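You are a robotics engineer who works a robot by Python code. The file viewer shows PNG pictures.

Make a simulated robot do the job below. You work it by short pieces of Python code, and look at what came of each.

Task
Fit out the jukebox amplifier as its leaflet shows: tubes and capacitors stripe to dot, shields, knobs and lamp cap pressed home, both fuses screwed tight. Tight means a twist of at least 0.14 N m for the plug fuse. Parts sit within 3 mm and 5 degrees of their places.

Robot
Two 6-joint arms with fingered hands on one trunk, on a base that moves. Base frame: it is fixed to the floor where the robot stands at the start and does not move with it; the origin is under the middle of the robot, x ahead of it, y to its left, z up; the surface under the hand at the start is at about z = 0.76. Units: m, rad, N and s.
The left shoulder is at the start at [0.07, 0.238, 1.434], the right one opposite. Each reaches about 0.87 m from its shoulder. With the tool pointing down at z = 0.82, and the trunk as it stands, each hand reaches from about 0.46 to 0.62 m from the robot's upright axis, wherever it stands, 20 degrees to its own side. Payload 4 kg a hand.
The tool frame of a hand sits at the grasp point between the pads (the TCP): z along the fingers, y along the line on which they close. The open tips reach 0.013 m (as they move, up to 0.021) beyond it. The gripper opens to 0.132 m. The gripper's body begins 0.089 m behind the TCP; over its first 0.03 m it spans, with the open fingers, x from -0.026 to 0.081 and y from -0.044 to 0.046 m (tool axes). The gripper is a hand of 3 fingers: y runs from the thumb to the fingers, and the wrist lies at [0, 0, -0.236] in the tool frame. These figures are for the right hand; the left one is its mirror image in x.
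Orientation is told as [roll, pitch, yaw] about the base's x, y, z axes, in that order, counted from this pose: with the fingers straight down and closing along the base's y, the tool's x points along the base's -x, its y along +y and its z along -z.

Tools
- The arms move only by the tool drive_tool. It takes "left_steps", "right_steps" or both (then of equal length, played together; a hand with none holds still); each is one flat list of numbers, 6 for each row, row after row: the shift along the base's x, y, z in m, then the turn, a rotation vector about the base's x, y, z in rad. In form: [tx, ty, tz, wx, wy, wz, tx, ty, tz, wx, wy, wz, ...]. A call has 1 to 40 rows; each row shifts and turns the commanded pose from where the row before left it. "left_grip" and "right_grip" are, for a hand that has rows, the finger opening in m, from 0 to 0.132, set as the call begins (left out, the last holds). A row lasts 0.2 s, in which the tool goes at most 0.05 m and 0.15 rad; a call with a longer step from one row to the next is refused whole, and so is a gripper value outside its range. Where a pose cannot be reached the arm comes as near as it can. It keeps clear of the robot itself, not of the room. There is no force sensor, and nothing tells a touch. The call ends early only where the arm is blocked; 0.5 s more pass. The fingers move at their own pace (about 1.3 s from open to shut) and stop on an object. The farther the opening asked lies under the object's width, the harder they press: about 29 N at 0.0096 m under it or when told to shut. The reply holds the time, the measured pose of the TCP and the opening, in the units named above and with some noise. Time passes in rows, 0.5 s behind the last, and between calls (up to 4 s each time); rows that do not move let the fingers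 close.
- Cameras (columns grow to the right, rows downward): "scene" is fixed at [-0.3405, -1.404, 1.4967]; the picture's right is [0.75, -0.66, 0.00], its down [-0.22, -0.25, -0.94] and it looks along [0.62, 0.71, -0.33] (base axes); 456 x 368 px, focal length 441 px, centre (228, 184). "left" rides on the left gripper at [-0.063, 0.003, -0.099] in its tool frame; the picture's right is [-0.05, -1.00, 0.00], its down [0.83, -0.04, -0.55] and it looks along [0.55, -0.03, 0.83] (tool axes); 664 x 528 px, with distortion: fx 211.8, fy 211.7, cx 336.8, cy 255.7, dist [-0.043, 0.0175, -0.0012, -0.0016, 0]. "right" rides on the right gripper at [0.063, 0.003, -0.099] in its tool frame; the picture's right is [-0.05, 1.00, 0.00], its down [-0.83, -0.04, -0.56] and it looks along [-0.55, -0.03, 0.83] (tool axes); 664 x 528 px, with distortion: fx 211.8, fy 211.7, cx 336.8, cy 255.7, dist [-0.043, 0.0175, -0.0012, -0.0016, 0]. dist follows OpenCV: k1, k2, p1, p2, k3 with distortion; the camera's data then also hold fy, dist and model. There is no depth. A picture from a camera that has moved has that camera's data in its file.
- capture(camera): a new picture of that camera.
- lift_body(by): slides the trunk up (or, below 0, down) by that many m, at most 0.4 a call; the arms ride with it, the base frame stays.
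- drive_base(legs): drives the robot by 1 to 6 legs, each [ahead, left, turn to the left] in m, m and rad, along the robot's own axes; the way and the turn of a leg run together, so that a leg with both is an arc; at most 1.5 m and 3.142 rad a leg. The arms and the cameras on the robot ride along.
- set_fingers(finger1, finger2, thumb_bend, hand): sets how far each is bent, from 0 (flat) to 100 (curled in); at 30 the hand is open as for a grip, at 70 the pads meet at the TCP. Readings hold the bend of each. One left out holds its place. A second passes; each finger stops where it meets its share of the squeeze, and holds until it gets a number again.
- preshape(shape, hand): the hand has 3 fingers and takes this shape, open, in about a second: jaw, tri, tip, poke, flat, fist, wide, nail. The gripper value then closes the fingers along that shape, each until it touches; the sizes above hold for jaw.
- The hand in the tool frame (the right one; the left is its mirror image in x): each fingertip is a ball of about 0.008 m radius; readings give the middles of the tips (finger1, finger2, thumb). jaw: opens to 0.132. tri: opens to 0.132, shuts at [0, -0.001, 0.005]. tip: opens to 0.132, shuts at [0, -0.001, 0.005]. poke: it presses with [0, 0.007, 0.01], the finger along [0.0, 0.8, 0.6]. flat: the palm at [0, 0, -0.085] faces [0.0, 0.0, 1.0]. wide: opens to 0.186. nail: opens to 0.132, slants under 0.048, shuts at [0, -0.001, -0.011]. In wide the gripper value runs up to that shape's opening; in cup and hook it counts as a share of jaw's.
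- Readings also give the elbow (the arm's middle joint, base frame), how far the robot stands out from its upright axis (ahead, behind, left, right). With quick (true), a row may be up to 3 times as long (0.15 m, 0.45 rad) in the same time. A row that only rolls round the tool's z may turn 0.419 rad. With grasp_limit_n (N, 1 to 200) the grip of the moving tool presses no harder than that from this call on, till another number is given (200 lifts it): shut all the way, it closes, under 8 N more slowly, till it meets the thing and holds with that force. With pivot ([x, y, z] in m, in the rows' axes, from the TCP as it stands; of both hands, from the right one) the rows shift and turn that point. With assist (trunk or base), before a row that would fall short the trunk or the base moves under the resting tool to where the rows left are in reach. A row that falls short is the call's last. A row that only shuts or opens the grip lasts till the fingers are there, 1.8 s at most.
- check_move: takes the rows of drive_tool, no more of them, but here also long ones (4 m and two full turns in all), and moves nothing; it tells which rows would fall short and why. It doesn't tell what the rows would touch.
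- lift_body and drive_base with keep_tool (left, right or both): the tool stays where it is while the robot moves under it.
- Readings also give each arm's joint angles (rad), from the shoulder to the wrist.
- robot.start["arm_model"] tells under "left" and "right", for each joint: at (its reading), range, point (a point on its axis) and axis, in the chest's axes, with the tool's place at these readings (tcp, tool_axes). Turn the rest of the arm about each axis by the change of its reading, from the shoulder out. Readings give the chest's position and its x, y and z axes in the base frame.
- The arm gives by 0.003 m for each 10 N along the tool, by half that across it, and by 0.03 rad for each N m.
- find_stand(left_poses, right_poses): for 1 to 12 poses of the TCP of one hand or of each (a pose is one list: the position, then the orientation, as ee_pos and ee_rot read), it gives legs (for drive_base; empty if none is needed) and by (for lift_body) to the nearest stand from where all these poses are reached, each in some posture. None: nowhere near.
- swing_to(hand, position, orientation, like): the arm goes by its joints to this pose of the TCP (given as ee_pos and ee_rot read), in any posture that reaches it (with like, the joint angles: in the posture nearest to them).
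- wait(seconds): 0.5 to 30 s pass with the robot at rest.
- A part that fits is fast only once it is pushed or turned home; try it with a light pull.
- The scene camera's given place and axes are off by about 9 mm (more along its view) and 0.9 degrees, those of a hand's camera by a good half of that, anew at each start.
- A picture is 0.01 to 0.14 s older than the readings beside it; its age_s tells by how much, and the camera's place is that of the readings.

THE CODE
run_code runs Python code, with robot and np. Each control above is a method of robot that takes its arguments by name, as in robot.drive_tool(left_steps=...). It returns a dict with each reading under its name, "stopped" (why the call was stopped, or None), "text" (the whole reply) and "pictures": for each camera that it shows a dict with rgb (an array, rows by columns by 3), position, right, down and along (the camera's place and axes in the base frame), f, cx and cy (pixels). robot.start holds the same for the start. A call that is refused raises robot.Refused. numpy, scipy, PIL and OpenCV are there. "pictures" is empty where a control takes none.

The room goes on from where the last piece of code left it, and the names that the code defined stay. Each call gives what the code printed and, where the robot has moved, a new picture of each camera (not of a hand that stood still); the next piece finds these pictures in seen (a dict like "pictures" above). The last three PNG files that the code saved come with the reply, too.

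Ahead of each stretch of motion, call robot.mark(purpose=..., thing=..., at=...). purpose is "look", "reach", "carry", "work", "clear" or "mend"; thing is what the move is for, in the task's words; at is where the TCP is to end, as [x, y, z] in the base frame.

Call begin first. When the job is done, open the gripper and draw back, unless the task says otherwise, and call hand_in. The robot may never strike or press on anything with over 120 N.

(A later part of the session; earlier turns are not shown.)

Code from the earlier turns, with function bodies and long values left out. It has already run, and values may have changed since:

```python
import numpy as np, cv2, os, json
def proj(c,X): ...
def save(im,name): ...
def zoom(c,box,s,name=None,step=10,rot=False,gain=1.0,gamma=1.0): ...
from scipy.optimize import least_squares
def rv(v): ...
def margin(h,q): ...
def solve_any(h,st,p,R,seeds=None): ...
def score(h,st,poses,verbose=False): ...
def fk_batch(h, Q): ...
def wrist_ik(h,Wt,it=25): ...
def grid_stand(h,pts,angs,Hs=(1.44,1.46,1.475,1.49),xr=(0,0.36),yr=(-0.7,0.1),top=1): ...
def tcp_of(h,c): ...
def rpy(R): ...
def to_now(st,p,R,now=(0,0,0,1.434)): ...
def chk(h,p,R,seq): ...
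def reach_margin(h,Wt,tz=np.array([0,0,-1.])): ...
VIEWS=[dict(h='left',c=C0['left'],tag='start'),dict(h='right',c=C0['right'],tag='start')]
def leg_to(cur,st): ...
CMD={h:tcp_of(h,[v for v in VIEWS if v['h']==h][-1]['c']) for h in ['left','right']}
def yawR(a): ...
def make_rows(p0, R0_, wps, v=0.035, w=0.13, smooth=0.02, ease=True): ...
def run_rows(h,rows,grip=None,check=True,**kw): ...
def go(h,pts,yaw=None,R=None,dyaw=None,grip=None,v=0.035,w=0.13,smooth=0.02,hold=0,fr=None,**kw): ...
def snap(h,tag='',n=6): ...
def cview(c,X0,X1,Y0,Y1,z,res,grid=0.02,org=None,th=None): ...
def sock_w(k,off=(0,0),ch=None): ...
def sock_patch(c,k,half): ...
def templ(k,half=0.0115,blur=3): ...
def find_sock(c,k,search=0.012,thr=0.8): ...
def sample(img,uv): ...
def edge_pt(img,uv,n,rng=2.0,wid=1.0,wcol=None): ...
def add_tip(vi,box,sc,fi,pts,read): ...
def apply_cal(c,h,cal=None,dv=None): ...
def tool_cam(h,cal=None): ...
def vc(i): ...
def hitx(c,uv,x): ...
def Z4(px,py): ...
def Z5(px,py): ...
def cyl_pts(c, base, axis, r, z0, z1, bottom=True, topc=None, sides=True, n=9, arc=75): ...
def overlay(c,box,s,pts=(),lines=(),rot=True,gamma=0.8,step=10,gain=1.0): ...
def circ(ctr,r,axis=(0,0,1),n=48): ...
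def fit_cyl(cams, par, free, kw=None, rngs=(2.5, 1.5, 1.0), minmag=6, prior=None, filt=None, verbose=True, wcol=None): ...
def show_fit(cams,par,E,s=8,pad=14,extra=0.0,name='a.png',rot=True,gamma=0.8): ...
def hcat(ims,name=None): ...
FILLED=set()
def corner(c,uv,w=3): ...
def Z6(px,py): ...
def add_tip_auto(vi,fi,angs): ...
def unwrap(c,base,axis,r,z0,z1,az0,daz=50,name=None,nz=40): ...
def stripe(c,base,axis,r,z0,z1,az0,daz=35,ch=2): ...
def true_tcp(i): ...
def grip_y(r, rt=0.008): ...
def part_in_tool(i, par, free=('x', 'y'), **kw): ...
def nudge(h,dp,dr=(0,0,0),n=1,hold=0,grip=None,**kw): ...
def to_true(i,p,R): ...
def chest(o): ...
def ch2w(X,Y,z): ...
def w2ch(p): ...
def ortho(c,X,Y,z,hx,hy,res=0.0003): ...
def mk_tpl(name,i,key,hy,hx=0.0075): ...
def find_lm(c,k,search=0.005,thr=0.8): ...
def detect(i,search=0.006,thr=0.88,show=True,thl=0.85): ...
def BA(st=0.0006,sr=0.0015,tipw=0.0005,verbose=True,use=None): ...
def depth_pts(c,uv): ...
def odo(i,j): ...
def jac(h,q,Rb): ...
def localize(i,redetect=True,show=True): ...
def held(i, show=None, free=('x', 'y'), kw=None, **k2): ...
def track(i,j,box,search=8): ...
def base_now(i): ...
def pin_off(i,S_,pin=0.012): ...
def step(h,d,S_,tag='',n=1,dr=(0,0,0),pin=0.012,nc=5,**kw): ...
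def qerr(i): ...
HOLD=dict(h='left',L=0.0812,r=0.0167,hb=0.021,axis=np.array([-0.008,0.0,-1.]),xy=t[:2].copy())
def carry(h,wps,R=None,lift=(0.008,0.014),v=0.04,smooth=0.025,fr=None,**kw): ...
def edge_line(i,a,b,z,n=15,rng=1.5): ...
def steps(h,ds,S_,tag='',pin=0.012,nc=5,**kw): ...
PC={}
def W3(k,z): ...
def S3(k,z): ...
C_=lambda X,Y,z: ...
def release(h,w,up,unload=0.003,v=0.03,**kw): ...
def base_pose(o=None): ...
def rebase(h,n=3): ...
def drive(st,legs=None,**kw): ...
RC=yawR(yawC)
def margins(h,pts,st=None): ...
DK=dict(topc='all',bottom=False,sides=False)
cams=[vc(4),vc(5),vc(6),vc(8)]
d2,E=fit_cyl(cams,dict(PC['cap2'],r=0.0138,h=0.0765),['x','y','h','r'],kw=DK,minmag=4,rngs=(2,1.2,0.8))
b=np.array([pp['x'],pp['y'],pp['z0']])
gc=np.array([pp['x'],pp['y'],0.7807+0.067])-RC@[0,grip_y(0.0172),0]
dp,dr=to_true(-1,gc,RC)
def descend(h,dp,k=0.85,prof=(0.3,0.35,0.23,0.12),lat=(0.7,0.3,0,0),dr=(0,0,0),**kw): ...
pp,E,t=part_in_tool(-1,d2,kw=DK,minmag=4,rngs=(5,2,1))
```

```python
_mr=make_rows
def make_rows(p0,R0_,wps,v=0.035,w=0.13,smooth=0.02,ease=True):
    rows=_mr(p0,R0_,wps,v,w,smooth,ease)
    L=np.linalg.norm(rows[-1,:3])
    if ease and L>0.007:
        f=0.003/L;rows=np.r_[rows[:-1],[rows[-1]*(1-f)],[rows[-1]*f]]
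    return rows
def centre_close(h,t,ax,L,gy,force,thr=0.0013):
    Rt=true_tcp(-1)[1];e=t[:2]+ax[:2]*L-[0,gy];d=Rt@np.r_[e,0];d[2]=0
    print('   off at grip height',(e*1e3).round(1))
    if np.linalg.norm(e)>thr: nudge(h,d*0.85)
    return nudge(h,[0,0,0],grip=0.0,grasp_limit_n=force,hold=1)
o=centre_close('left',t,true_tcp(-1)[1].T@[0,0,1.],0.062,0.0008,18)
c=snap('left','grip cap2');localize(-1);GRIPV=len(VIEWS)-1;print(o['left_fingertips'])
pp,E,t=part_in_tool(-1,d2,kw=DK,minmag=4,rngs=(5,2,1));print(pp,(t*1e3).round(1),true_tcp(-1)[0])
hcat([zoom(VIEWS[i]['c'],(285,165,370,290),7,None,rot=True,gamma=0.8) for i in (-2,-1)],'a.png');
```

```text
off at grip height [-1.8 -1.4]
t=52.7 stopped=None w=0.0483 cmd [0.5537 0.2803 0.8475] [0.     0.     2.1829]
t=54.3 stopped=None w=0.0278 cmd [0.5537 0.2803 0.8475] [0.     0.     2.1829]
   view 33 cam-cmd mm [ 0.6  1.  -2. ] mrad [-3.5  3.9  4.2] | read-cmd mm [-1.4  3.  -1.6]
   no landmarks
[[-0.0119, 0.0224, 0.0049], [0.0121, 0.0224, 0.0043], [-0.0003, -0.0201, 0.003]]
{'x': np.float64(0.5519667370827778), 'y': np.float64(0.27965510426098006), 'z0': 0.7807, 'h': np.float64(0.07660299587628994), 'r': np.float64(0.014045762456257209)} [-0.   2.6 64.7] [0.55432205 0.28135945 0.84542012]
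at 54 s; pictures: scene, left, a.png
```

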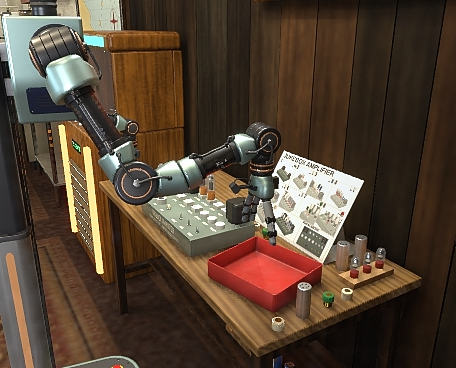

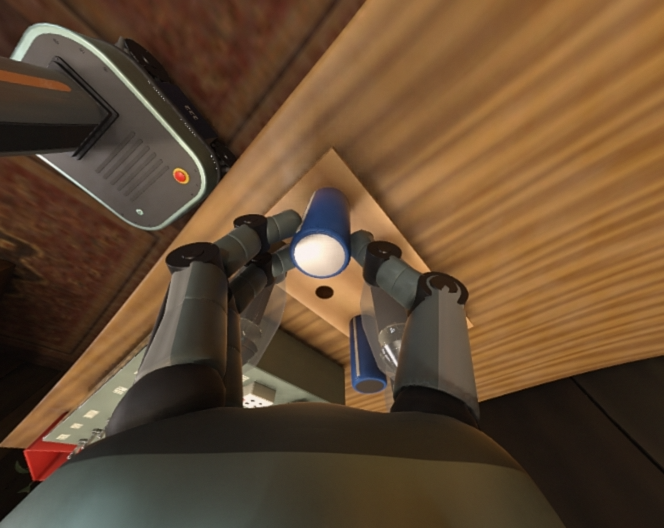

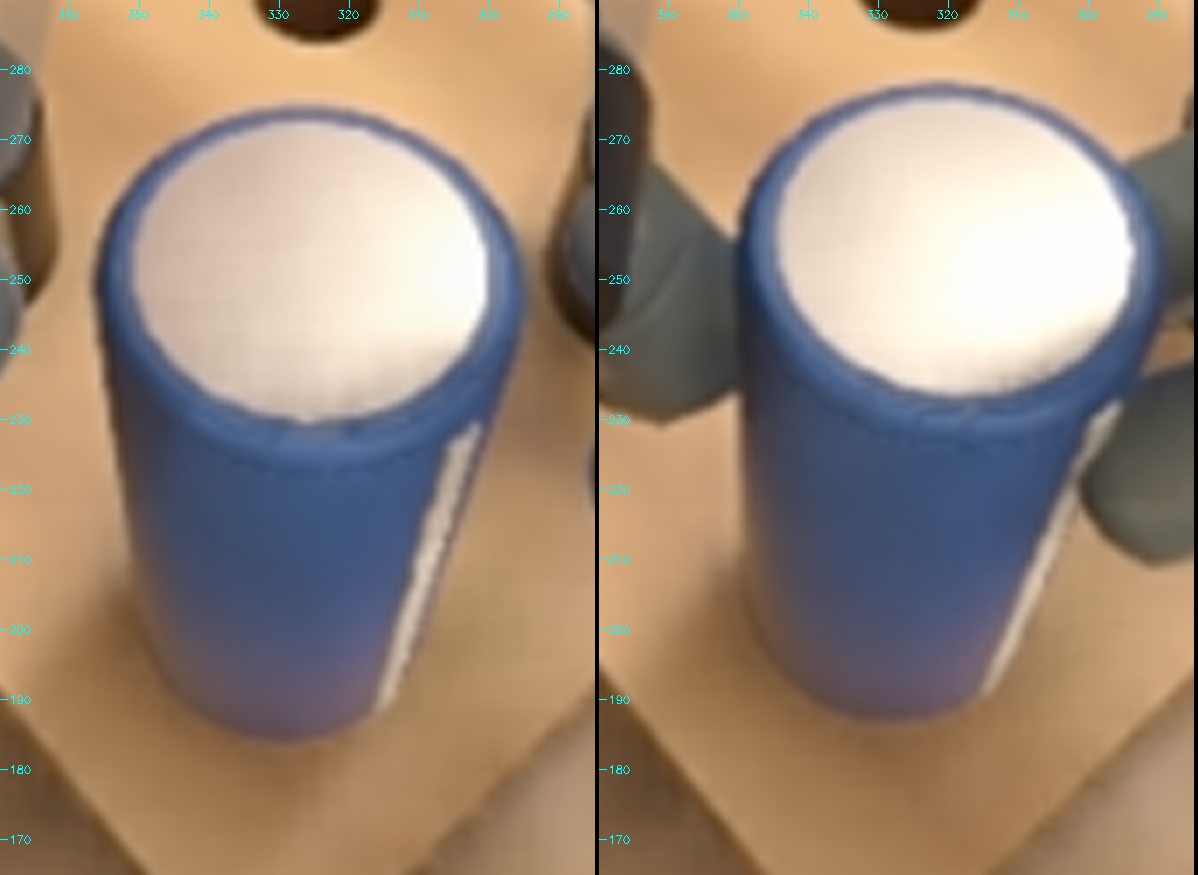

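```python
def fit_multi(c,par,comps,free,prior=None,rngs=(2.5,1.3,0.9),minmag=3,verbose=True,filt=None):
    # comps: list of (r, zlo, zhi, kw, sigma) along the part's axis from its base point
    par=dict(par)
    def geo(pp):
        a=np.array([pp.get('tx',0),pp.get('ty',0),1.]);return np.array([pp['x'],pp['y'],pp['z0']]),a/np.linalg.norm(a)
    for rng in rngs:
        E=[];b,a=geo(par)
        for r_,z0,z1,k,sg in comps:
            uv,nn,G=cyl_pts(c,b,a,r_,z0,z1,**k)
            es=[edge_pt(c['rgb'],u,n_,rng,0.7) for u,n_ in zip(uv,nn)]
            ok=np.array([e[2] and e[1]>minmag for e in es])
            if filt: ok&=filt(uv,G)
            E.append((np.array([e[0] for e in es]),nn,ok,G))
        def f(x,parts=False):
            pp=dict(par);pp.update(zip(free,x));b,a=geo(pp);res=[]
            for (r_,z0,z1,k,sg),(ep,nn,ok,G) in zip(comps,E):
                uv,_,_=cyl_pts(c,b,a,r_,z0,z1,**k);res.append(((ep-uv)*nn).sum(1)[ok]/sg)
            if parts: return res
            for k,(m,s_) in (prior or {}).items(): res.append([(pp[k]-m)/s_])
            return np.concatenate(res)
        if free:
            o=least_squares(f,[par.get(k,0) for k in free],loss='cauchy',x_scale=0.001);par.update(zip(free,o.x))
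    rs=f([par[k] for k in free],True)
    if verbose:
        print(' '.join('%s=%.4f'%(k,par[k]) for k in free),'|',' '.join('%s:%.2f(%d)'%(g,np.median(r_[e[3][e[2]]==g])*cp[4],(e[3][e[2]]==g).sum()) for r_,e,cp in zip(rs,E,comps) for g in np.unique(e[3][e[2]])))
    return par,E
def show_multi(c,par,comps,E,name,s=8,pad=22):
    a=np.array([par.get('tx',0),par.get('ty',0),1.]);a/=np.linalg.norm(a);b=np.array([par['x'],par['y'],par['z0']])
    ls=[proj(c,circ(b+a*z,r_,a)) for r_,z0,z1,k,sg in comps for z,on in((z0,k.get('bottom',True)),(z1,k.get('topc'))) if on]
    al=np.vstack(ls);lo=np.nanmin(al,0)-pad;hi=np.nanmax(al,0)+pad
    im=overlay(c,(lo[0],lo[1],hi[0],hi[1]),s,[(e[0][e[2]],(255,0,255)) for e in E],[(l,(0,255,0)) for l in ls])
    if name: save(im,name)
    return im
CAPC=[(0.01405,0,0.0766,DK,0.15),(0.0170,0.001,0.05,dict(arc=70),0.3)]
for i in (31,32):
    pp,E,t=part_in_tool(i,d2,kw=DK,minmag=4,rngs=(5,2,1));fit_multi(vc(i),pp,CAPC,[],rngs=(1.5,))
    fit_multi(vc(i),pp,CAPC,['x','y','tx','ty']);fit_multi(vc(i),pp,CAPC,['x','y','z0'])
pp,E,t=part_in_tool(33,d2,kw=DK,minmag=4,rngs=(5,2,1));p3,E=fit_multi(vc(33),pp,CAPC,['x','y','tx','ty']);fit_multi(vc(33),pp,CAPC,['x','y','z0','tx','ty'])
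show_multi(vc(33),p3,CAPC,E,'a.png');
```

```text
| t:0.20(36) L:0.50(9) R:-0.40(5) b:0.50(17)
x=0.5531 y=0.2831 tx=-0.0038 ty=-0.0075 | t:0.25(36) L:-0.00(9) R:-0.11(5) b:0.18(17)
x=0.5524 y=0.2832 z0=0.7826 | t:-0.01(36) L:0.10(8) R:-0.52(9) b:0.09(18)
 | t:0.00(36) L:0.20(7) R:-0.50(9) b:0.30(18)
x=0.5530 y=0.2828 tx=-0.0009 ty=-0.0052 | t:0.00(36) L:-0.09(7) R:-0.32(9) b:0.12(18)
x=0.5529 y=0.2825 z0=0.7807 | t:-0.01(36) L:0.19(7) R:-0.50(9) b:0.30(17)
x=0.5543 y=0.2815 tx=-0.0303 ty=-0.0248 | t:0.01(36) L:0.24(7) R:0.16(9) b:0.03(17)
x=0.5543 y=0.2816 z0=0.7809 tx=-0.0316 ty=-0.0245 | t:-0.00(36) L:0.17(7) R:0.15(9) b:-0.02(18)
at 54 s; pictures: a.png
```

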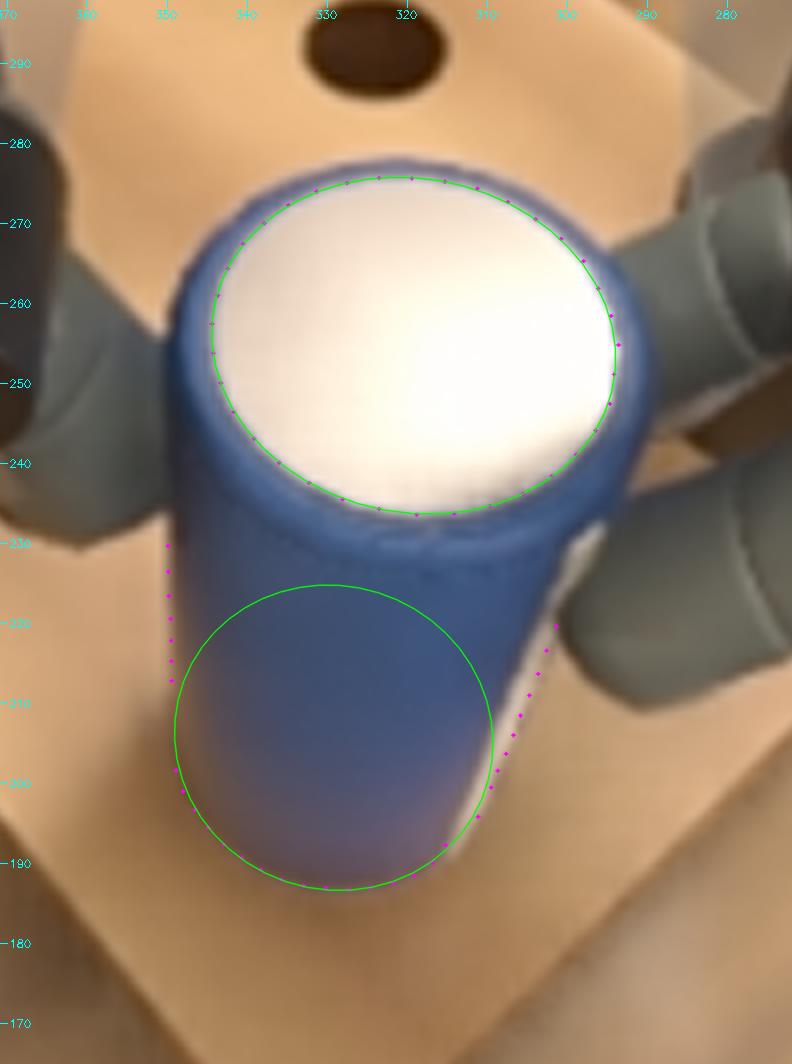

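```python
CAPC=[(0.01405,0,0.0766,DK,0.15),(0.0172,0.0005,0.045,dict(arc=70),0.3)]
noR=lambda uv,G: G!='R'
p3,E=fit_multi(vc(33),p3,CAPC,['x','y','tx','ty'],filt=noR)
def set_hold(i,par,**kw):
    p,R=true_tcp(i);t=R.T@(np.array([par['x'],par['y'],par['z0']])-p);a=np.array([par.get('tx',0),par.get('ty',0),1.])
    HOLD.update(h=VIEWS[i]['h'],L=t[2],xy=t[:2],axis=R.T@a/np.linalg.norm(a),**kw);print('   hold',(t*1e3).round(2),(HOLD['axis'][:2]*1e3).round(1))
def upright(R):
    a=R@HOLD['axis'];return rv(np.cross(a,[0,0,1.]))@R
def tcp_for(S_,R,dz): return np.array(S_)+[0,0,dz]-R@np.r_[HOLD['xy'],HOLD['L']]
def hold_par(i):
    b,a=base_now(i);return dict(x=b[0],y=b[1],z0=b[2],tx=a[0]/a[2],ty=a[1]/a[2])
set_hold(33,p3)
Rt=true_tcp(33)[1];Rn=upright(Rt)@Rt.T@CMD['left'][1]
tgt=sock_w('F1');robot.mark(purpose='carry',thing='filter capacitor',at=[float(tgt[0]),float(tgt[1]),0.912])
hv=tcp_for(tgt,upright(Rt),0.022)-[0.0,0.001,-0.0005]
p0=CMD['left'][0]
o=carry('left',[[p0[0]+0.003,p0[1]-0.004,0.95],C_(-38,327,0.965),C_(10,120,0.96),C_(25,-5,0.957),C_(50,-40,0.955),[hv[0],hv[1],0.955],hv],R=Rn,smooth=0.02)
c=snap('left','hover F1');localize(-1);print(o['left_fingertips'])
p4,E=fit_multi(vc(-1),hold_par(-1),CAPC,['x','y','z0','tx','ty'],prior={'z0':(hold_par(-1)['z0'],0.0005)},filt=noR);show_multi(vc(-1),p4,CAPC,E,'a.png')
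set_hold(-1,p4);e,b=pin_off(-1,tgt);print(stripe(vc(-1),*base_now(-1),0.0175,0.008,0.04,170,daz=16,ch=0))
```

```text
x=0.5546 y=0.2812 tx=-0.0342 ty=-0.0211 | t:-0.00(36) L:0.04(9) b:-0.00(18)
   hold [ 0.27 -0.45 64.72] [-2.  45.3]
t=59.6 stopped=None w=0.0275 cmd [ 0.6639 -0.1907  0.9343] [ 0.0401 -0.0024  2.1829]
   view 34 cam-cmd mm [-1.5 -0.9 -0.6] mrad [-1.9 -1.   2.5] | read-cmd mm [-1.1  0.7  0.1]
   loc n=13 rms 0.09 dv [-0.  -0.3  0.6 -0.6 -0.1  1.2]
[[-0.0122, 0.0229, 0.0038], [0.0116, 0.0216, 0.0049], [-0.0003, -0.0201, 0.003]]
x=0.6606 y=-0.1933 z0=0.8680 tx=0.0108 ty=-0.0071 | t:-0.02(34) L:0.11(7) b:-0.04(17)
   hold [ 0.12 -0.49 66.21] [12.3 35.9]
   base over socket 20.9 mm, pins off [-1.43 -1.96] mm, tilt [10.8 -7.1] mrad
(174.25434748123908, 40.27320861816406)
at 60 s; pictures: scene, left, a.png
```

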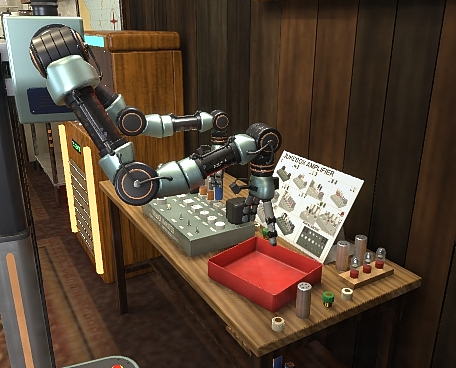

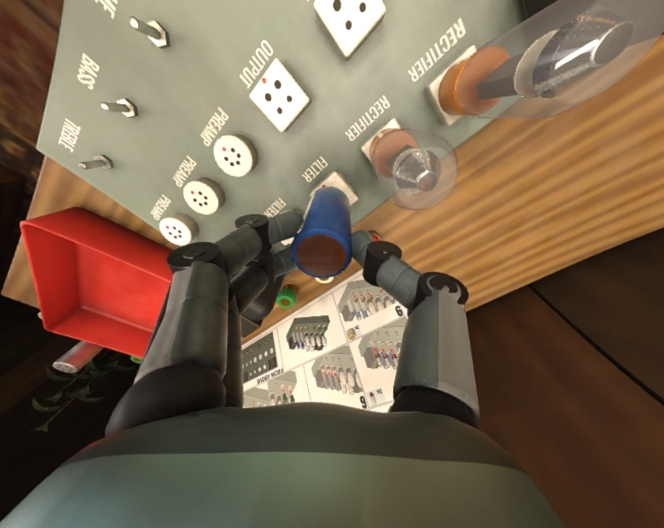

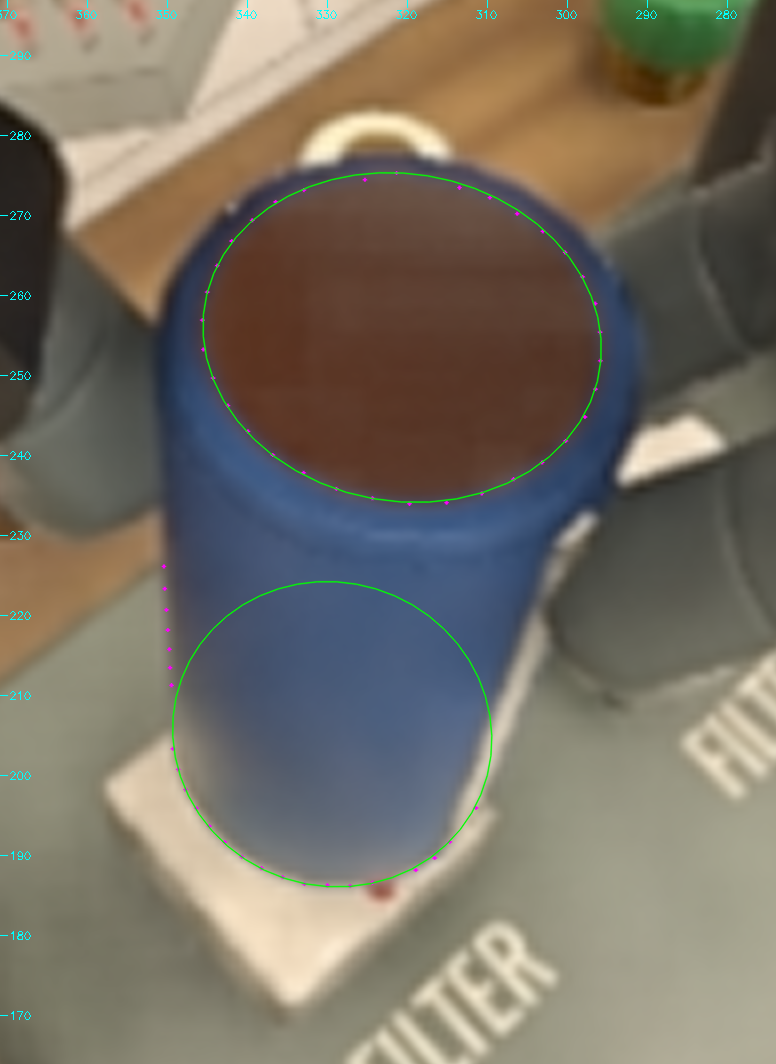

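```python
set_hold(33,p3)
p4,E=fit_multi(vc(34),hold_par(34),CAPC,['x','y','tx','ty'],filt=noR);set_hold(34,p4);e,b=pin_off(34,tgt)
d1,_=fit_cyl([vc(4),vc(5),vc(6),vc(8)],dict(PC['cap1'],r=0.014,h=0.0766),['x','y'],kw=DK,minmag=4,rngs=(2,1.2,0.8))
ims=[]
def par_ba(par): return np.array([par['x'],par['y'],par['z0']]),np.array([par.get('tx',0),par.get('ty',0),1.])
for i,par in [(6,d1),(8,d1),(32,None),(33,p3),(34,p4)]:
    if i in(6,8): par,_=fit_cyl([vc(i)],par,['x','y'],kw=DK,verbose=False)
    if par is None: par,_,_=part_in_tool(i,d2,kw=DK,minmag=4,rngs=(5,2,1))
    b,a=par_ba(par)
    print(i,[round(stripe(vc(i),b,a,r_,*zz,170,daz=16,ch=0)[0],1) for r_ in (0.017,0.0175) for zz in [(0.008,0.03),(0.03,0.05),(0.05,0.066)]])
    A,im=unwrap(vc(i),b,a,0.0173,0,0.076,170,40,nz=300);im=im.copy();im[:,160]=(0,255,0);ims.append(np.clip(im,0,255).astype(np.uint8))
hcat(ims,'a.png');
```

```text
hold [ 0.27 -0.45 64.72] [-2.  45.3]
x=0.6604 y=-0.1930 tx=0.0092 ty=-0.0028 | t:-0.15(27) L:-0.01(7) b:-0.02(18)
   hold [-0.27 -0.38 64.72] [ 7.9 34.7]
   base over socket 22.4 mm, pins off [-1.67 -1.72] mm, tilt [ 9.2 -2.8] mrad
x=0.6788(0.1) y=0.1871(0.1) n [26, 21, 11, 27] mad 0.26
6 [169.0, 169.6, 169.9, 168.8, 169.5, 169.8]
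8 [170.3, 170.3, 170.5, 169.9, 169.9, 170.1]
32 [176.0, 175.3, 174.5, 173.4, 172.4, 171.5]
33 [177.2, 175.8, 173.4, 174.3, 172.7, 170.0]
34 [175.9, 175.3, 172.4, 173.0, 172.3, 169.6]
at 60 s; pictures: a.png
```

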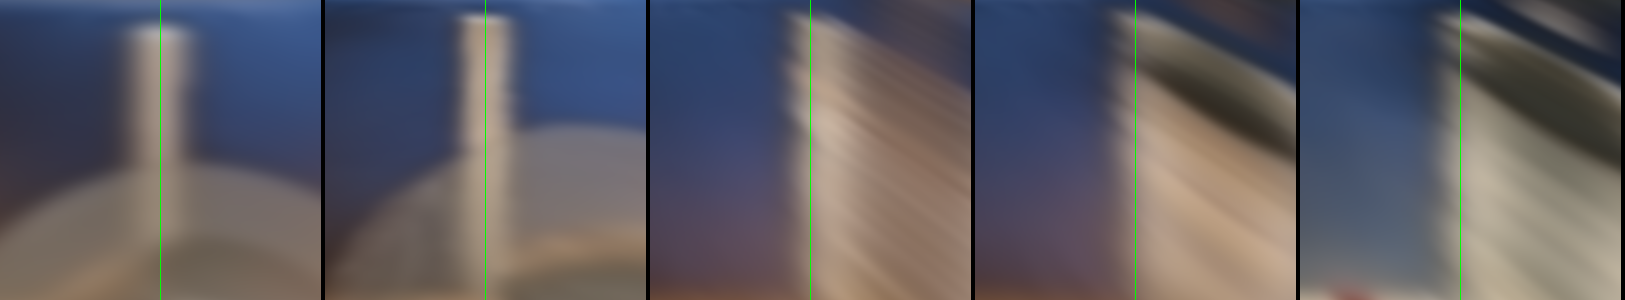

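```python
e,b=steps('left',[[1.5,1.5,-5.0],[0,0,-3.0]],tgt)
```

```text
t=60.4 stopped=None w=0.0275 cmd [ 0.6654 -0.1892  0.9263] [ 0.0401 -0.0024  2.1829]
   view 35 cam-cmd mm [-0.8  1.3 -0.5] mrad [-4.   0.7  2.9] | read-cmd mm [-1.1  1.7  0.5]
   loc n=12 rms 0.10 dv [-0.4 -0.6  0.1  0.8 -0.8  0.9]
   moved [ 1.85  3.41 -8.3 ] [-0.7  1.   0.2] true-cmd [-1.18  0.7  -0.35] [-3.2 -0.2  3.9]
   base over socket 14.1 mm, pins off [0.1  1.64] mm, tilt [10.2 -2.1] mrad
at 60 s; pictures: scene, left
```

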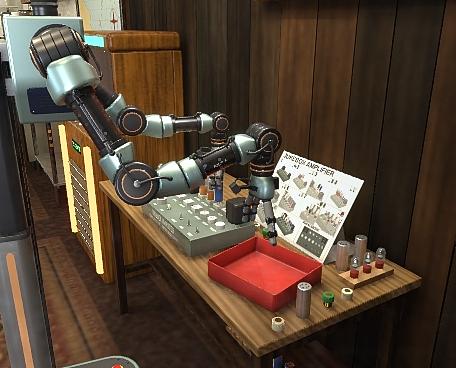

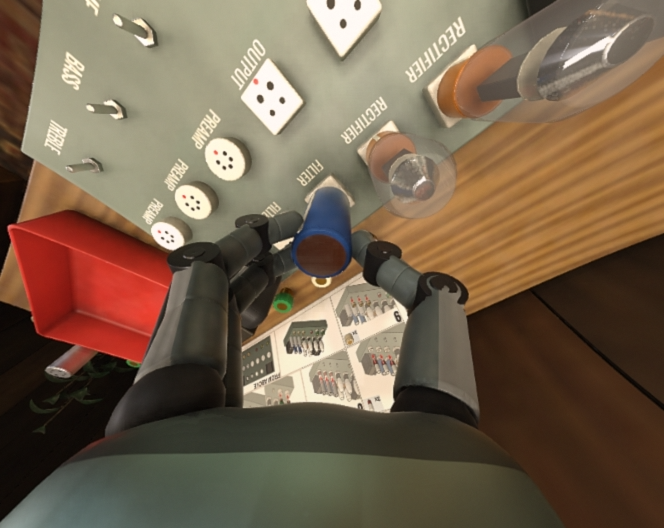

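```python
e,b=steps('left',[[-0.1,-1.4,-1.0],[0,0,-3.0]],tgt)
p5,E=fit_multi(vc(-1),hold_par(-1),CAPC,['x','y','tx','ty'],filt=noR);show_multi(vc(-1),p5,CAPC,E,'a.png');print((par_ba(p5)[0]-tgt)*1e3)
```

```text
t=61.0 stopped=None w=0.0275 cmd [ 0.6653 -0.1906  0.9223] [ 0.0401 -0.0024  2.1829]
   view 36 cam-cmd mm [-0.7  1.1  0.1] mrad [-4.2 -1.   4.3] | read-cmd mm [-1.1  2.5 -0.4]
   loc n=11 rms 0.12 dv [-0.3 -0.5 -0.3  1.2 -0.8 -0.2]
   moved [ 0.01 -1.56 -3.84] [ 0.2 -1.6  0.2] true-cmd [-1.07  0.54 -0.19] [-3.  -1.8  4.1]
   base over socket 10.3 mm, pins off [0.23 0.09] mm, tilt [ 8.6 -2.3] mrad
x=0.6622 y=-0.1914 tx=0.0091 ty=0.0006 | t:-0.18(28) L:0.00(8) b:-0.01(18)
[ 0.25032376 -0.1480299  10.2987964 ]
at 61 s; pictures: scene, left, a.png
```

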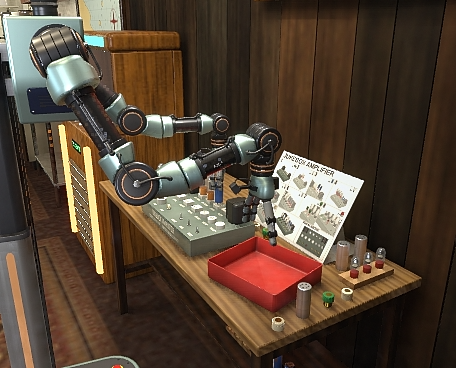

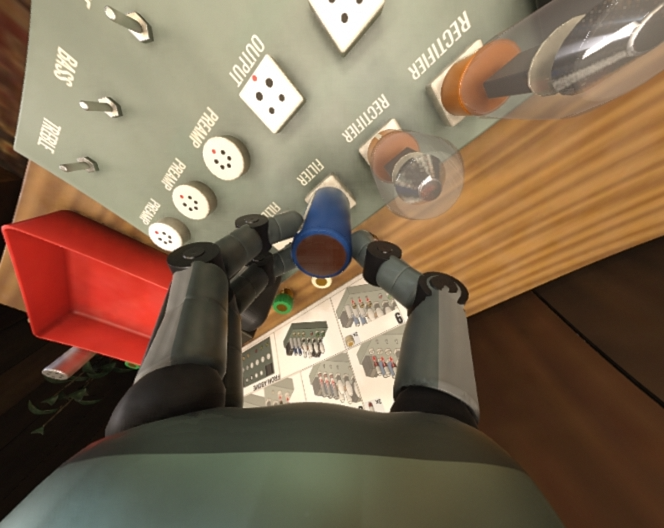

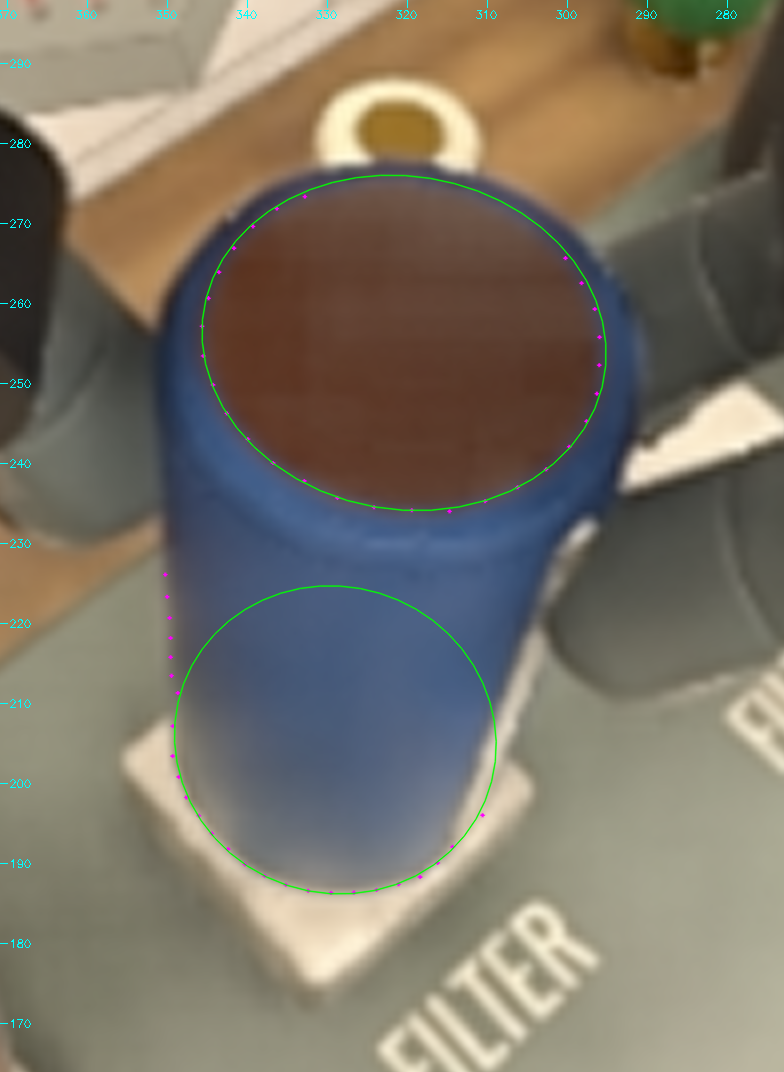

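```python
def z_err(h): return (true_tcp(-1)[0]-CMD[h][0])[2]
z0_=z_err('left')
robot.mark(purpose='work',thing='filter capacitor',at=[0.664,-0.190,0.911])
e,b=steps('left',[[0,0,-2.5],[0,0,-2.5]],tgt)
if z_err('left')-z0_<0.0015:
    d=(b[2]-tgt[2])*1e3+5.5
    e,b=steps('left',[[0,0,-d/3]]*3,tgt)
p5,E=fit_multi(vc(-1),hold_par(-1),CAPC,['x','y','tx','ty'],filt=noR);show_multi(vc(-1),p5,CAPC,E,'a.png');print((par_ba(p5)[0]-tgt)*1e3)
print(track(34,-1,(300,232,345,272)))
```

```text
t=61.8 stopped=None w=0.0280 cmd [ 0.6653 -0.1906  0.9173] [ 0.0401 -0.0024  2.1829]
   view 37 cam-cmd mm [0.1 1.4 1.2] mrad [-5.2 -1.   4.4] | read-cmd mm [-0.9  1.1  0.1]
   loc n=11 rms 0.12 dv [-0.7 -0.6 -0.1  1.4 -0.3  0.4]
   moved [ 0.41  0.27 -3.73] [-0.8  0.4  0.7] true-cmd [-0.66  0.8   1.08] [-3.8 -1.3  4.8]
   base over socket 6.6 mm, pins off [0.61 0.3 ] mm, tilt [ 9.  -1.5] mrad
t=62.7 stopped=None w=0.0287 cmd [ 0.6653 -0.1906  0.9052] [ 0.0401 -0.0024  2.1829]
   view 38 cam-cmd mm [-0.4 -0.2  6.8] mrad [-5.  -5.6  5.8] | read-cmd mm [-0.6  0.6  5.6]
   loc n=11 rms 0.13 dv [ 0.4 -0.2 -1.2  1.   0.  -0.5]
   moved [ 0.71 -1.23 -7.61] [-0.2 -4.3  0.6] true-cmd [ 0.05 -0.42  5.55] [-4.  -5.6  5.3]
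   base over socket -1.0 mm, pins off [ 1.65 -0.94] mm, tilt [ 4.8 -1.3] mrad
x=0.6626 y=-0.1918 tx=0.0242 ty=-0.0135 | t:-0.09(29) L:-0.02(9) b:-0.02(17)
[ 0.71936035 -0.55433862 -1.04352577]
[0.   1.17 0.86]
at 63 s; pictures: scene, left, a.png
```

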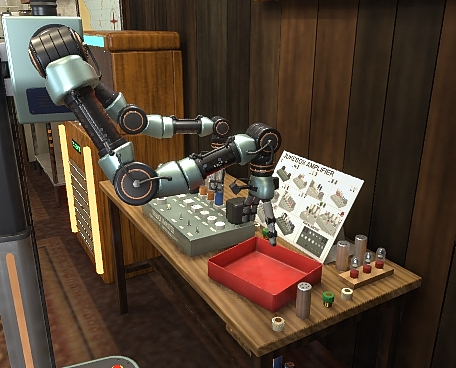

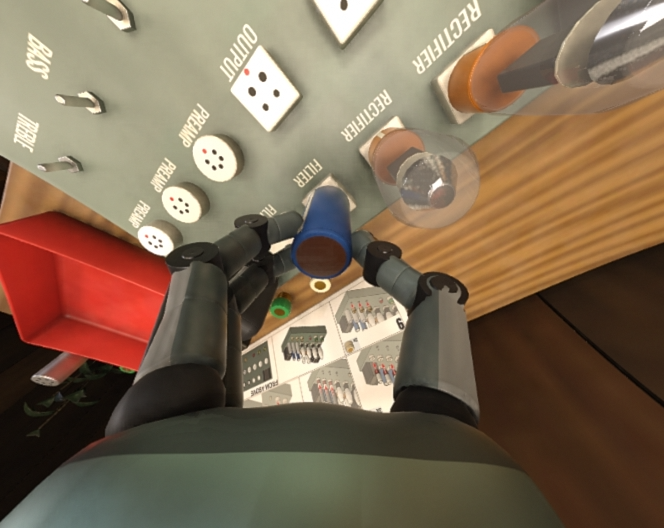

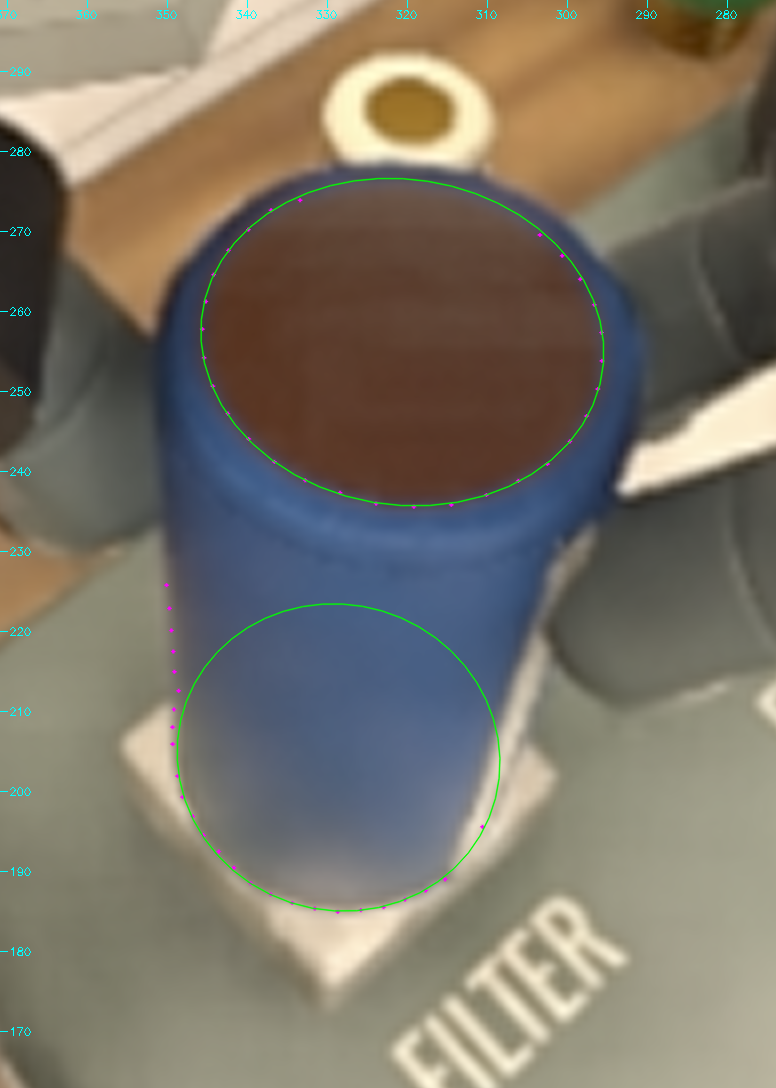

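```python
e,b=steps('left',[[0,0,4.5],[0,0,4.0]],tgt)
print(track(34,-1,(300,232,345,272)))
p5,E=fit_multi(vc(-1),hold_par(-1),CAPC,['x','y','tx','ty'],filt=noR);show_multi(vc(-1),p5,CAPC,E,'a.png');print((par_ba(p5)[0]-tgt)*1e3)
```

```text
t=63.5 stopped=None w=0.0281 cmd [ 0.6653 -0.1906  0.9137] [ 0.0401 -0.0024  2.1829]
   view 39 cam-cmd mm [ 0.1  2.2 -2.3] mrad [-3.7 -1.8  5.1] | read-cmd mm [-0.2  2.3 -2.9]
   loc n=11 rms 0.14 dv [-0.4 -1.4  0.4  0.6  0.9 -0.2]
   moved [-0.36  1.23  0.99] [ 0.9  4.7 -0.4] true-cmd [-0.31  0.81 -1.96] [-3.1 -0.9  4.9]
   base over socket -0.0 mm, pins off [0.93 0.35] mm, tilt [ 9.4 -2.2] mrad
[0.5  0.   0.93]
x=0.6624 y=-0.1915 tx=0.0203 ty=0.0061 | t:-0.17(27) L:0.05(9) b:0.02(17)
[ 0.43975002 -0.21064098 -0.04492199]
at 63 s; pictures: scene, a.png
```

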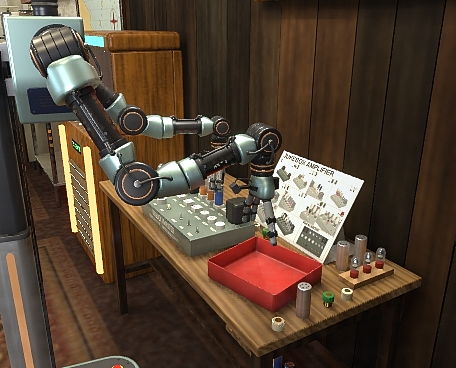

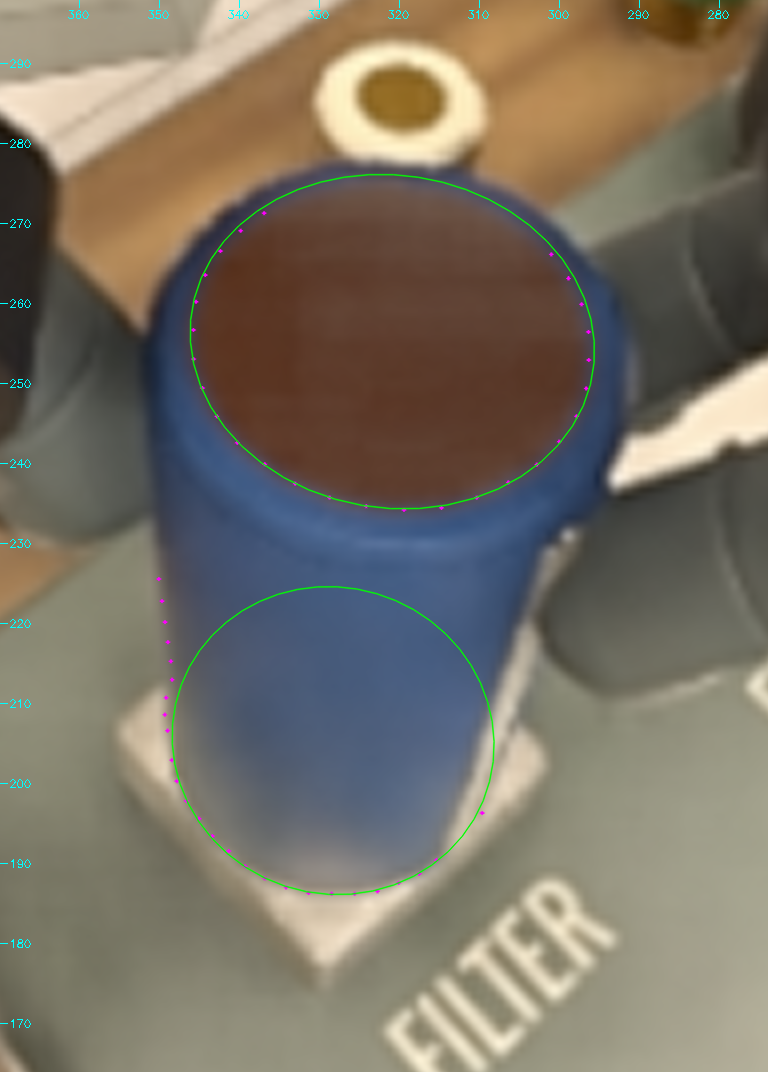

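```python
FILLED.add('F1')
robot.mark(purpose='clear',thing='filter capacitor',at=[0.664,-0.19,0.97])
nudge('left',[0,0,-0.0015],grip=0.046,hold=2)
robot.mark(purpose='reach',thing='filter capacitor',at=[float(d1['x']),float(d1['y']),0.848])
gc=np.array([d1['x'],d1['y'],0.7807+0.067])-RC@[0,0.0015,0]
p0=CMD['left'][0]
o=go('left',[p0+[0,0,0.06],C_(35,0,0.978),C_(25,250,0.955),gc+[0,0,0.09],gc+[0,0,0.035]],R=RC,v=0.045,fr=[0,0.3,1,1,1],smooth=0.02)
c=snap('left','hover cap1');localize(-1)
pp,E,t=part_in_tool(-1,d1,kw=DK,minmag=4,rngs=(6,2,1));print(pp,(t*1e3).round(1))
show_fit([vc(-1)],pp,E,name='a.png',s=5,pad=70)
gc=np.array([pp['x'],pp['y'],0.7807+0.067])-RC@[0,0.0015,0]
dp,dr=to_true(-1,gc,RC);print(dp*1e3,dr*1e3)
```

```text
t=64.5 stopped=None w=0.0452 cmd [ 0.6653 -0.1906  0.9122] [ 0.0401 -0.0024  2.1829]
t=68.2 stopped=None w=0.0455 cmd [0.68   0.188  0.8827] [0.     0.     2.1829]
   view 40 cam-cmd mm [ 0.1  2.8 -0.5] mrad [-1.7  4.9  1.5] | read-cmd mm [ 0.6  2.6 -0.4]
   loc n=6 rms 0.18 dv [ 0.7 -0.3 -0.4 -0.7 -1.1  0.2]
{'x': np.float64(0.6786554512909144), 'y': np.float64(0.1872521160725885), 'z0': 0.7807, 'h': 0.0766, 'r': 0.014} [  1.4   3.2 101.1]
[ -0.96089431  -2.32250367 -34.12582083] [ 2.40914032 -3.71375579 -1.70678389]
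at 68 s; pictures: scene, left, a.png
```

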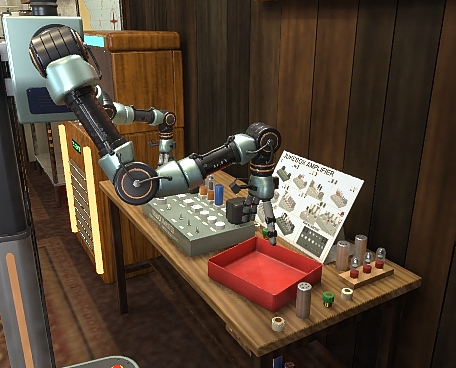

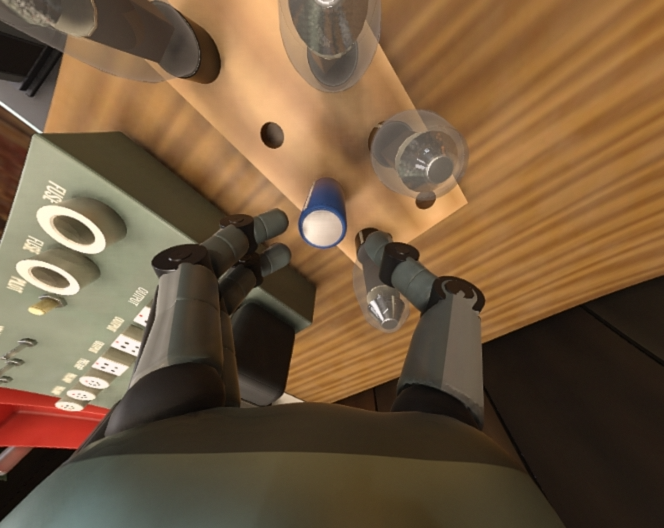

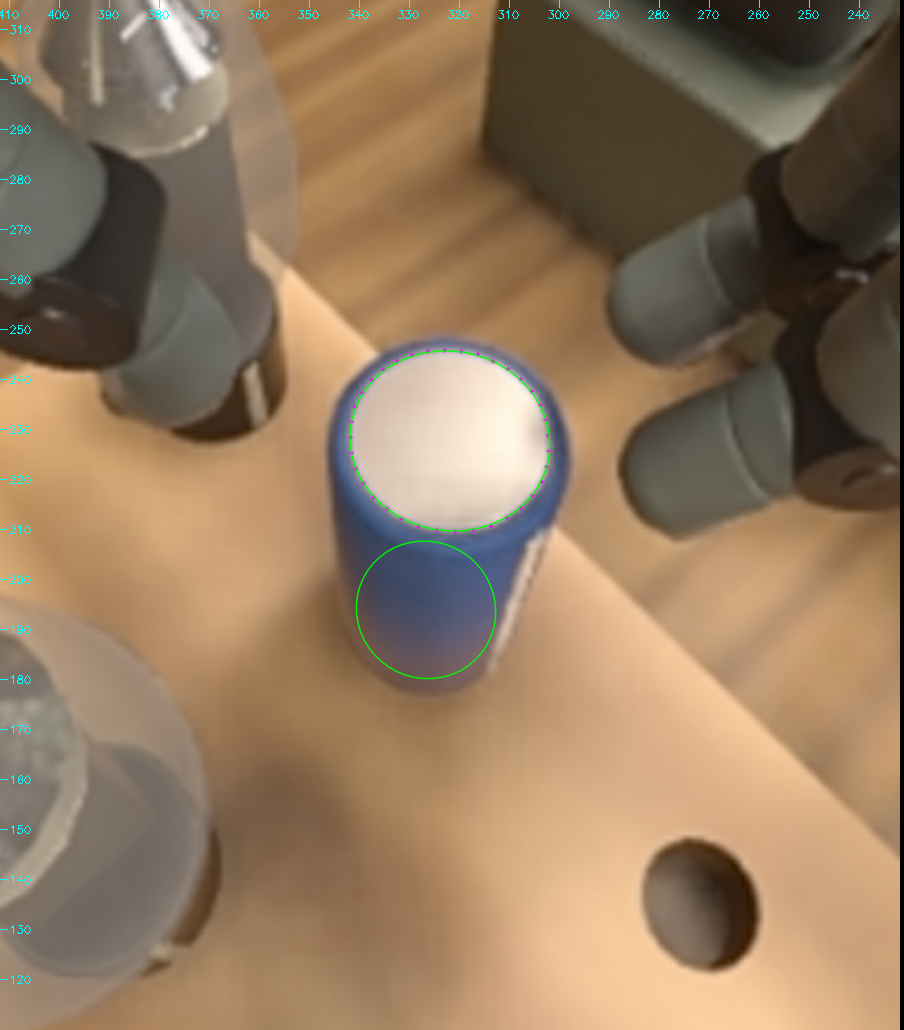

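```python
o=descend('left',dp,k=0.6)
c=snap('left','pre cap1');localize(-1)
pp,E,t=part_in_tool(-1,d1,kw=DK,minmag=4,rngs=(5,2,1));print(pp,(t*1e3).round(1))
assert np.linalg.norm(t[:2])<0.005
o=centre_close('left',t,true_tcp(-1)[1].T@[0,0,1.],0.062,0.0015,18)
c=snap('left','grip cap1');localize(-1);GRIPV=len(VIEWS)-1;print(o['left_fingertips'])
pp,E,t=part_in_tool(-1,d1,kw=DK,minmag=4,rngs=(5,2,1));p3,E=fit_multi(vc(-1),pp,CAPC,['x','y','tx','ty'],filt=noR);show_multi(vc(-1),p3,CAPC,E,'a.png');set_hold(-1,p3)
```

```text
t=69.5 stopped=None w=0.0455 cmd [0.6795 0.1866 0.8486] [0.     0.     2.1829]
   view 41 cam-cmd mm [-0.4  2.1  0.3] mrad [-2.8  4.4  1.6] | read-cmd mm [0.8 0.4 0.3]
   loc n=4 rms 0.05 dv [ 0.3 -0.4  0.1  0.1 -0.1  0.4]
{'x': np.float64(0.6784727502506012), 'y': np.float64(0.18718046349664083), 'z0': 0.7807, 'h': 0.0766, 'r': 0.014} [ 0.5  1.  68.3]
   off at grip height [ 0.5 -0.2]
t=70.9 stopped=None w=0.0288 cmd [0.6795 0.1866 0.8486] [0.     0.     2.1829]
   view 42 cam-cmd mm [-0.3  2.4 -0. ] mrad [-2.3  4.2  1.8] | read-cmd mm [ 0.9  0.6 -0.1]
   loc n=5 rms 0.10 dv [ 0.3 -0.3 -0.1  0.2  0.2  0.1]
[[-0.0124, 0.0215, 0.0056], [0.0116, 0.0216, 0.0046], [0.0001, -0.0214, 0.0027]]
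x=0.6794 y=0.1884 tx=-0.0064 ty=-0.0154 | t:0.09(36) L:-0.09(7) b:0.02(18)
   hold [ 0.19 -0.06 67.79] [ 8.  18.9]
at 71 s; pictures: scene, left, a.png
```

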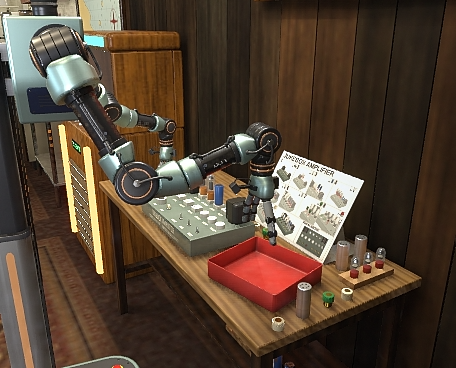

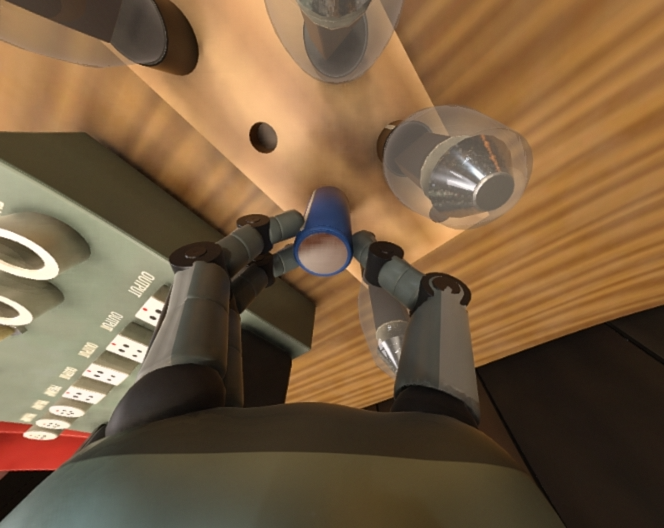

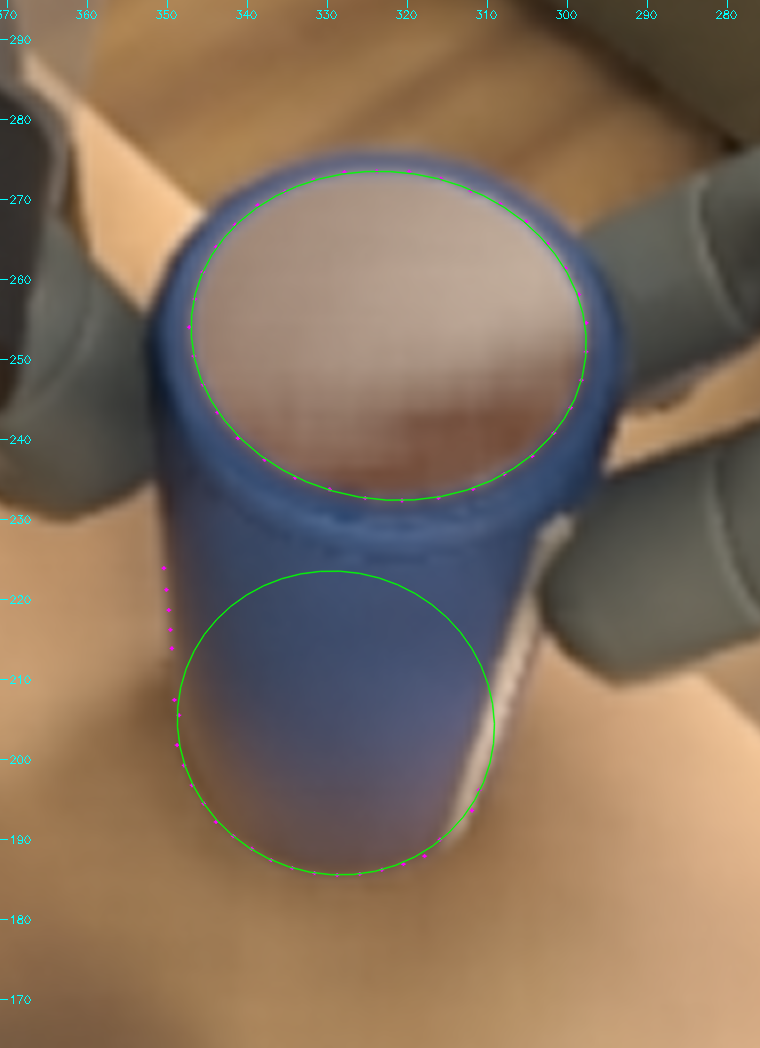

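```python
Rt=true_tcp(-1)[1];Rn=upright(Rt)@Rt.T@CMD['left'][1]
tgt=sock_w('F2');robot.mark(purpose='carry',thing='filter capacitor',at=[float(tgt[0]),float(tgt[1]),0.914])
hv=tcp_for(tgt,upright(Rt),0.021)-[-0.0008,0.0005,-0.0003]
p0=CMD['left'][0]
o=carry('left',[[p0[0],p0[1],0.955],C_(5,220,0.96),C_(10,100,0.96),C_(28,-50,0.958),C_(48,-92,0.958),[hv[0],hv[1],0.958],hv],R=Rn,smooth=0.015,v=0.036)
c=snap('left','hover F2');localize(-1);print(o['left_fingertips'])
p4,E=fit_multi(vc(-1),hold_par(-1),CAPC,['x','y','tx','ty'],filt=noR);show_multi(vc(-1),p4,CAPC,E,'a.png')
set_hold(-1,p4);e,b=pin_off(-1,tgt);print([round(stripe(vc(-1),*base_now(-1),0.0175,*zz,170,daz=16,ch=0)[0],1) for zz in [(0.008,0.03),(0.03,0.05)]])
```

```text
t=76.1 stopped=None w=0.0275 cmd [ 0.653  -0.2497  0.9362] [0.0141 0.0089 2.183 ]
   view 43 cam-cmd mm [-2.   0.5 -0.3] mrad [-6.  -3.6 -1.8] | read-cmd mm [-0.7  1.1 -0.4]
   loc n=10 rms 0.07 dv [ 1.5 -1.5 -0.2  0.1 -0.3  2.6]
[[-0.012, 0.0205, 0.0052], [0.0116, 0.0216, 0.0046], [0.0004, -0.021, 0.0039]]
x=0.6519 y=-0.2513 tx=0.0180 ty=-0.0356 | t:-0.04(16) L:0.27(7) b:-0.01(16)
   hold [-1.04 -0.2  67.77] [55.4 20.1]
   base over socket 20.8 mm, pins off [ 0.08 -0.33] mm, tilt [ 18.  -35.5] mrad
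[171.8, 171.7]
at 76 s; pictures: scene, left, a.png
```

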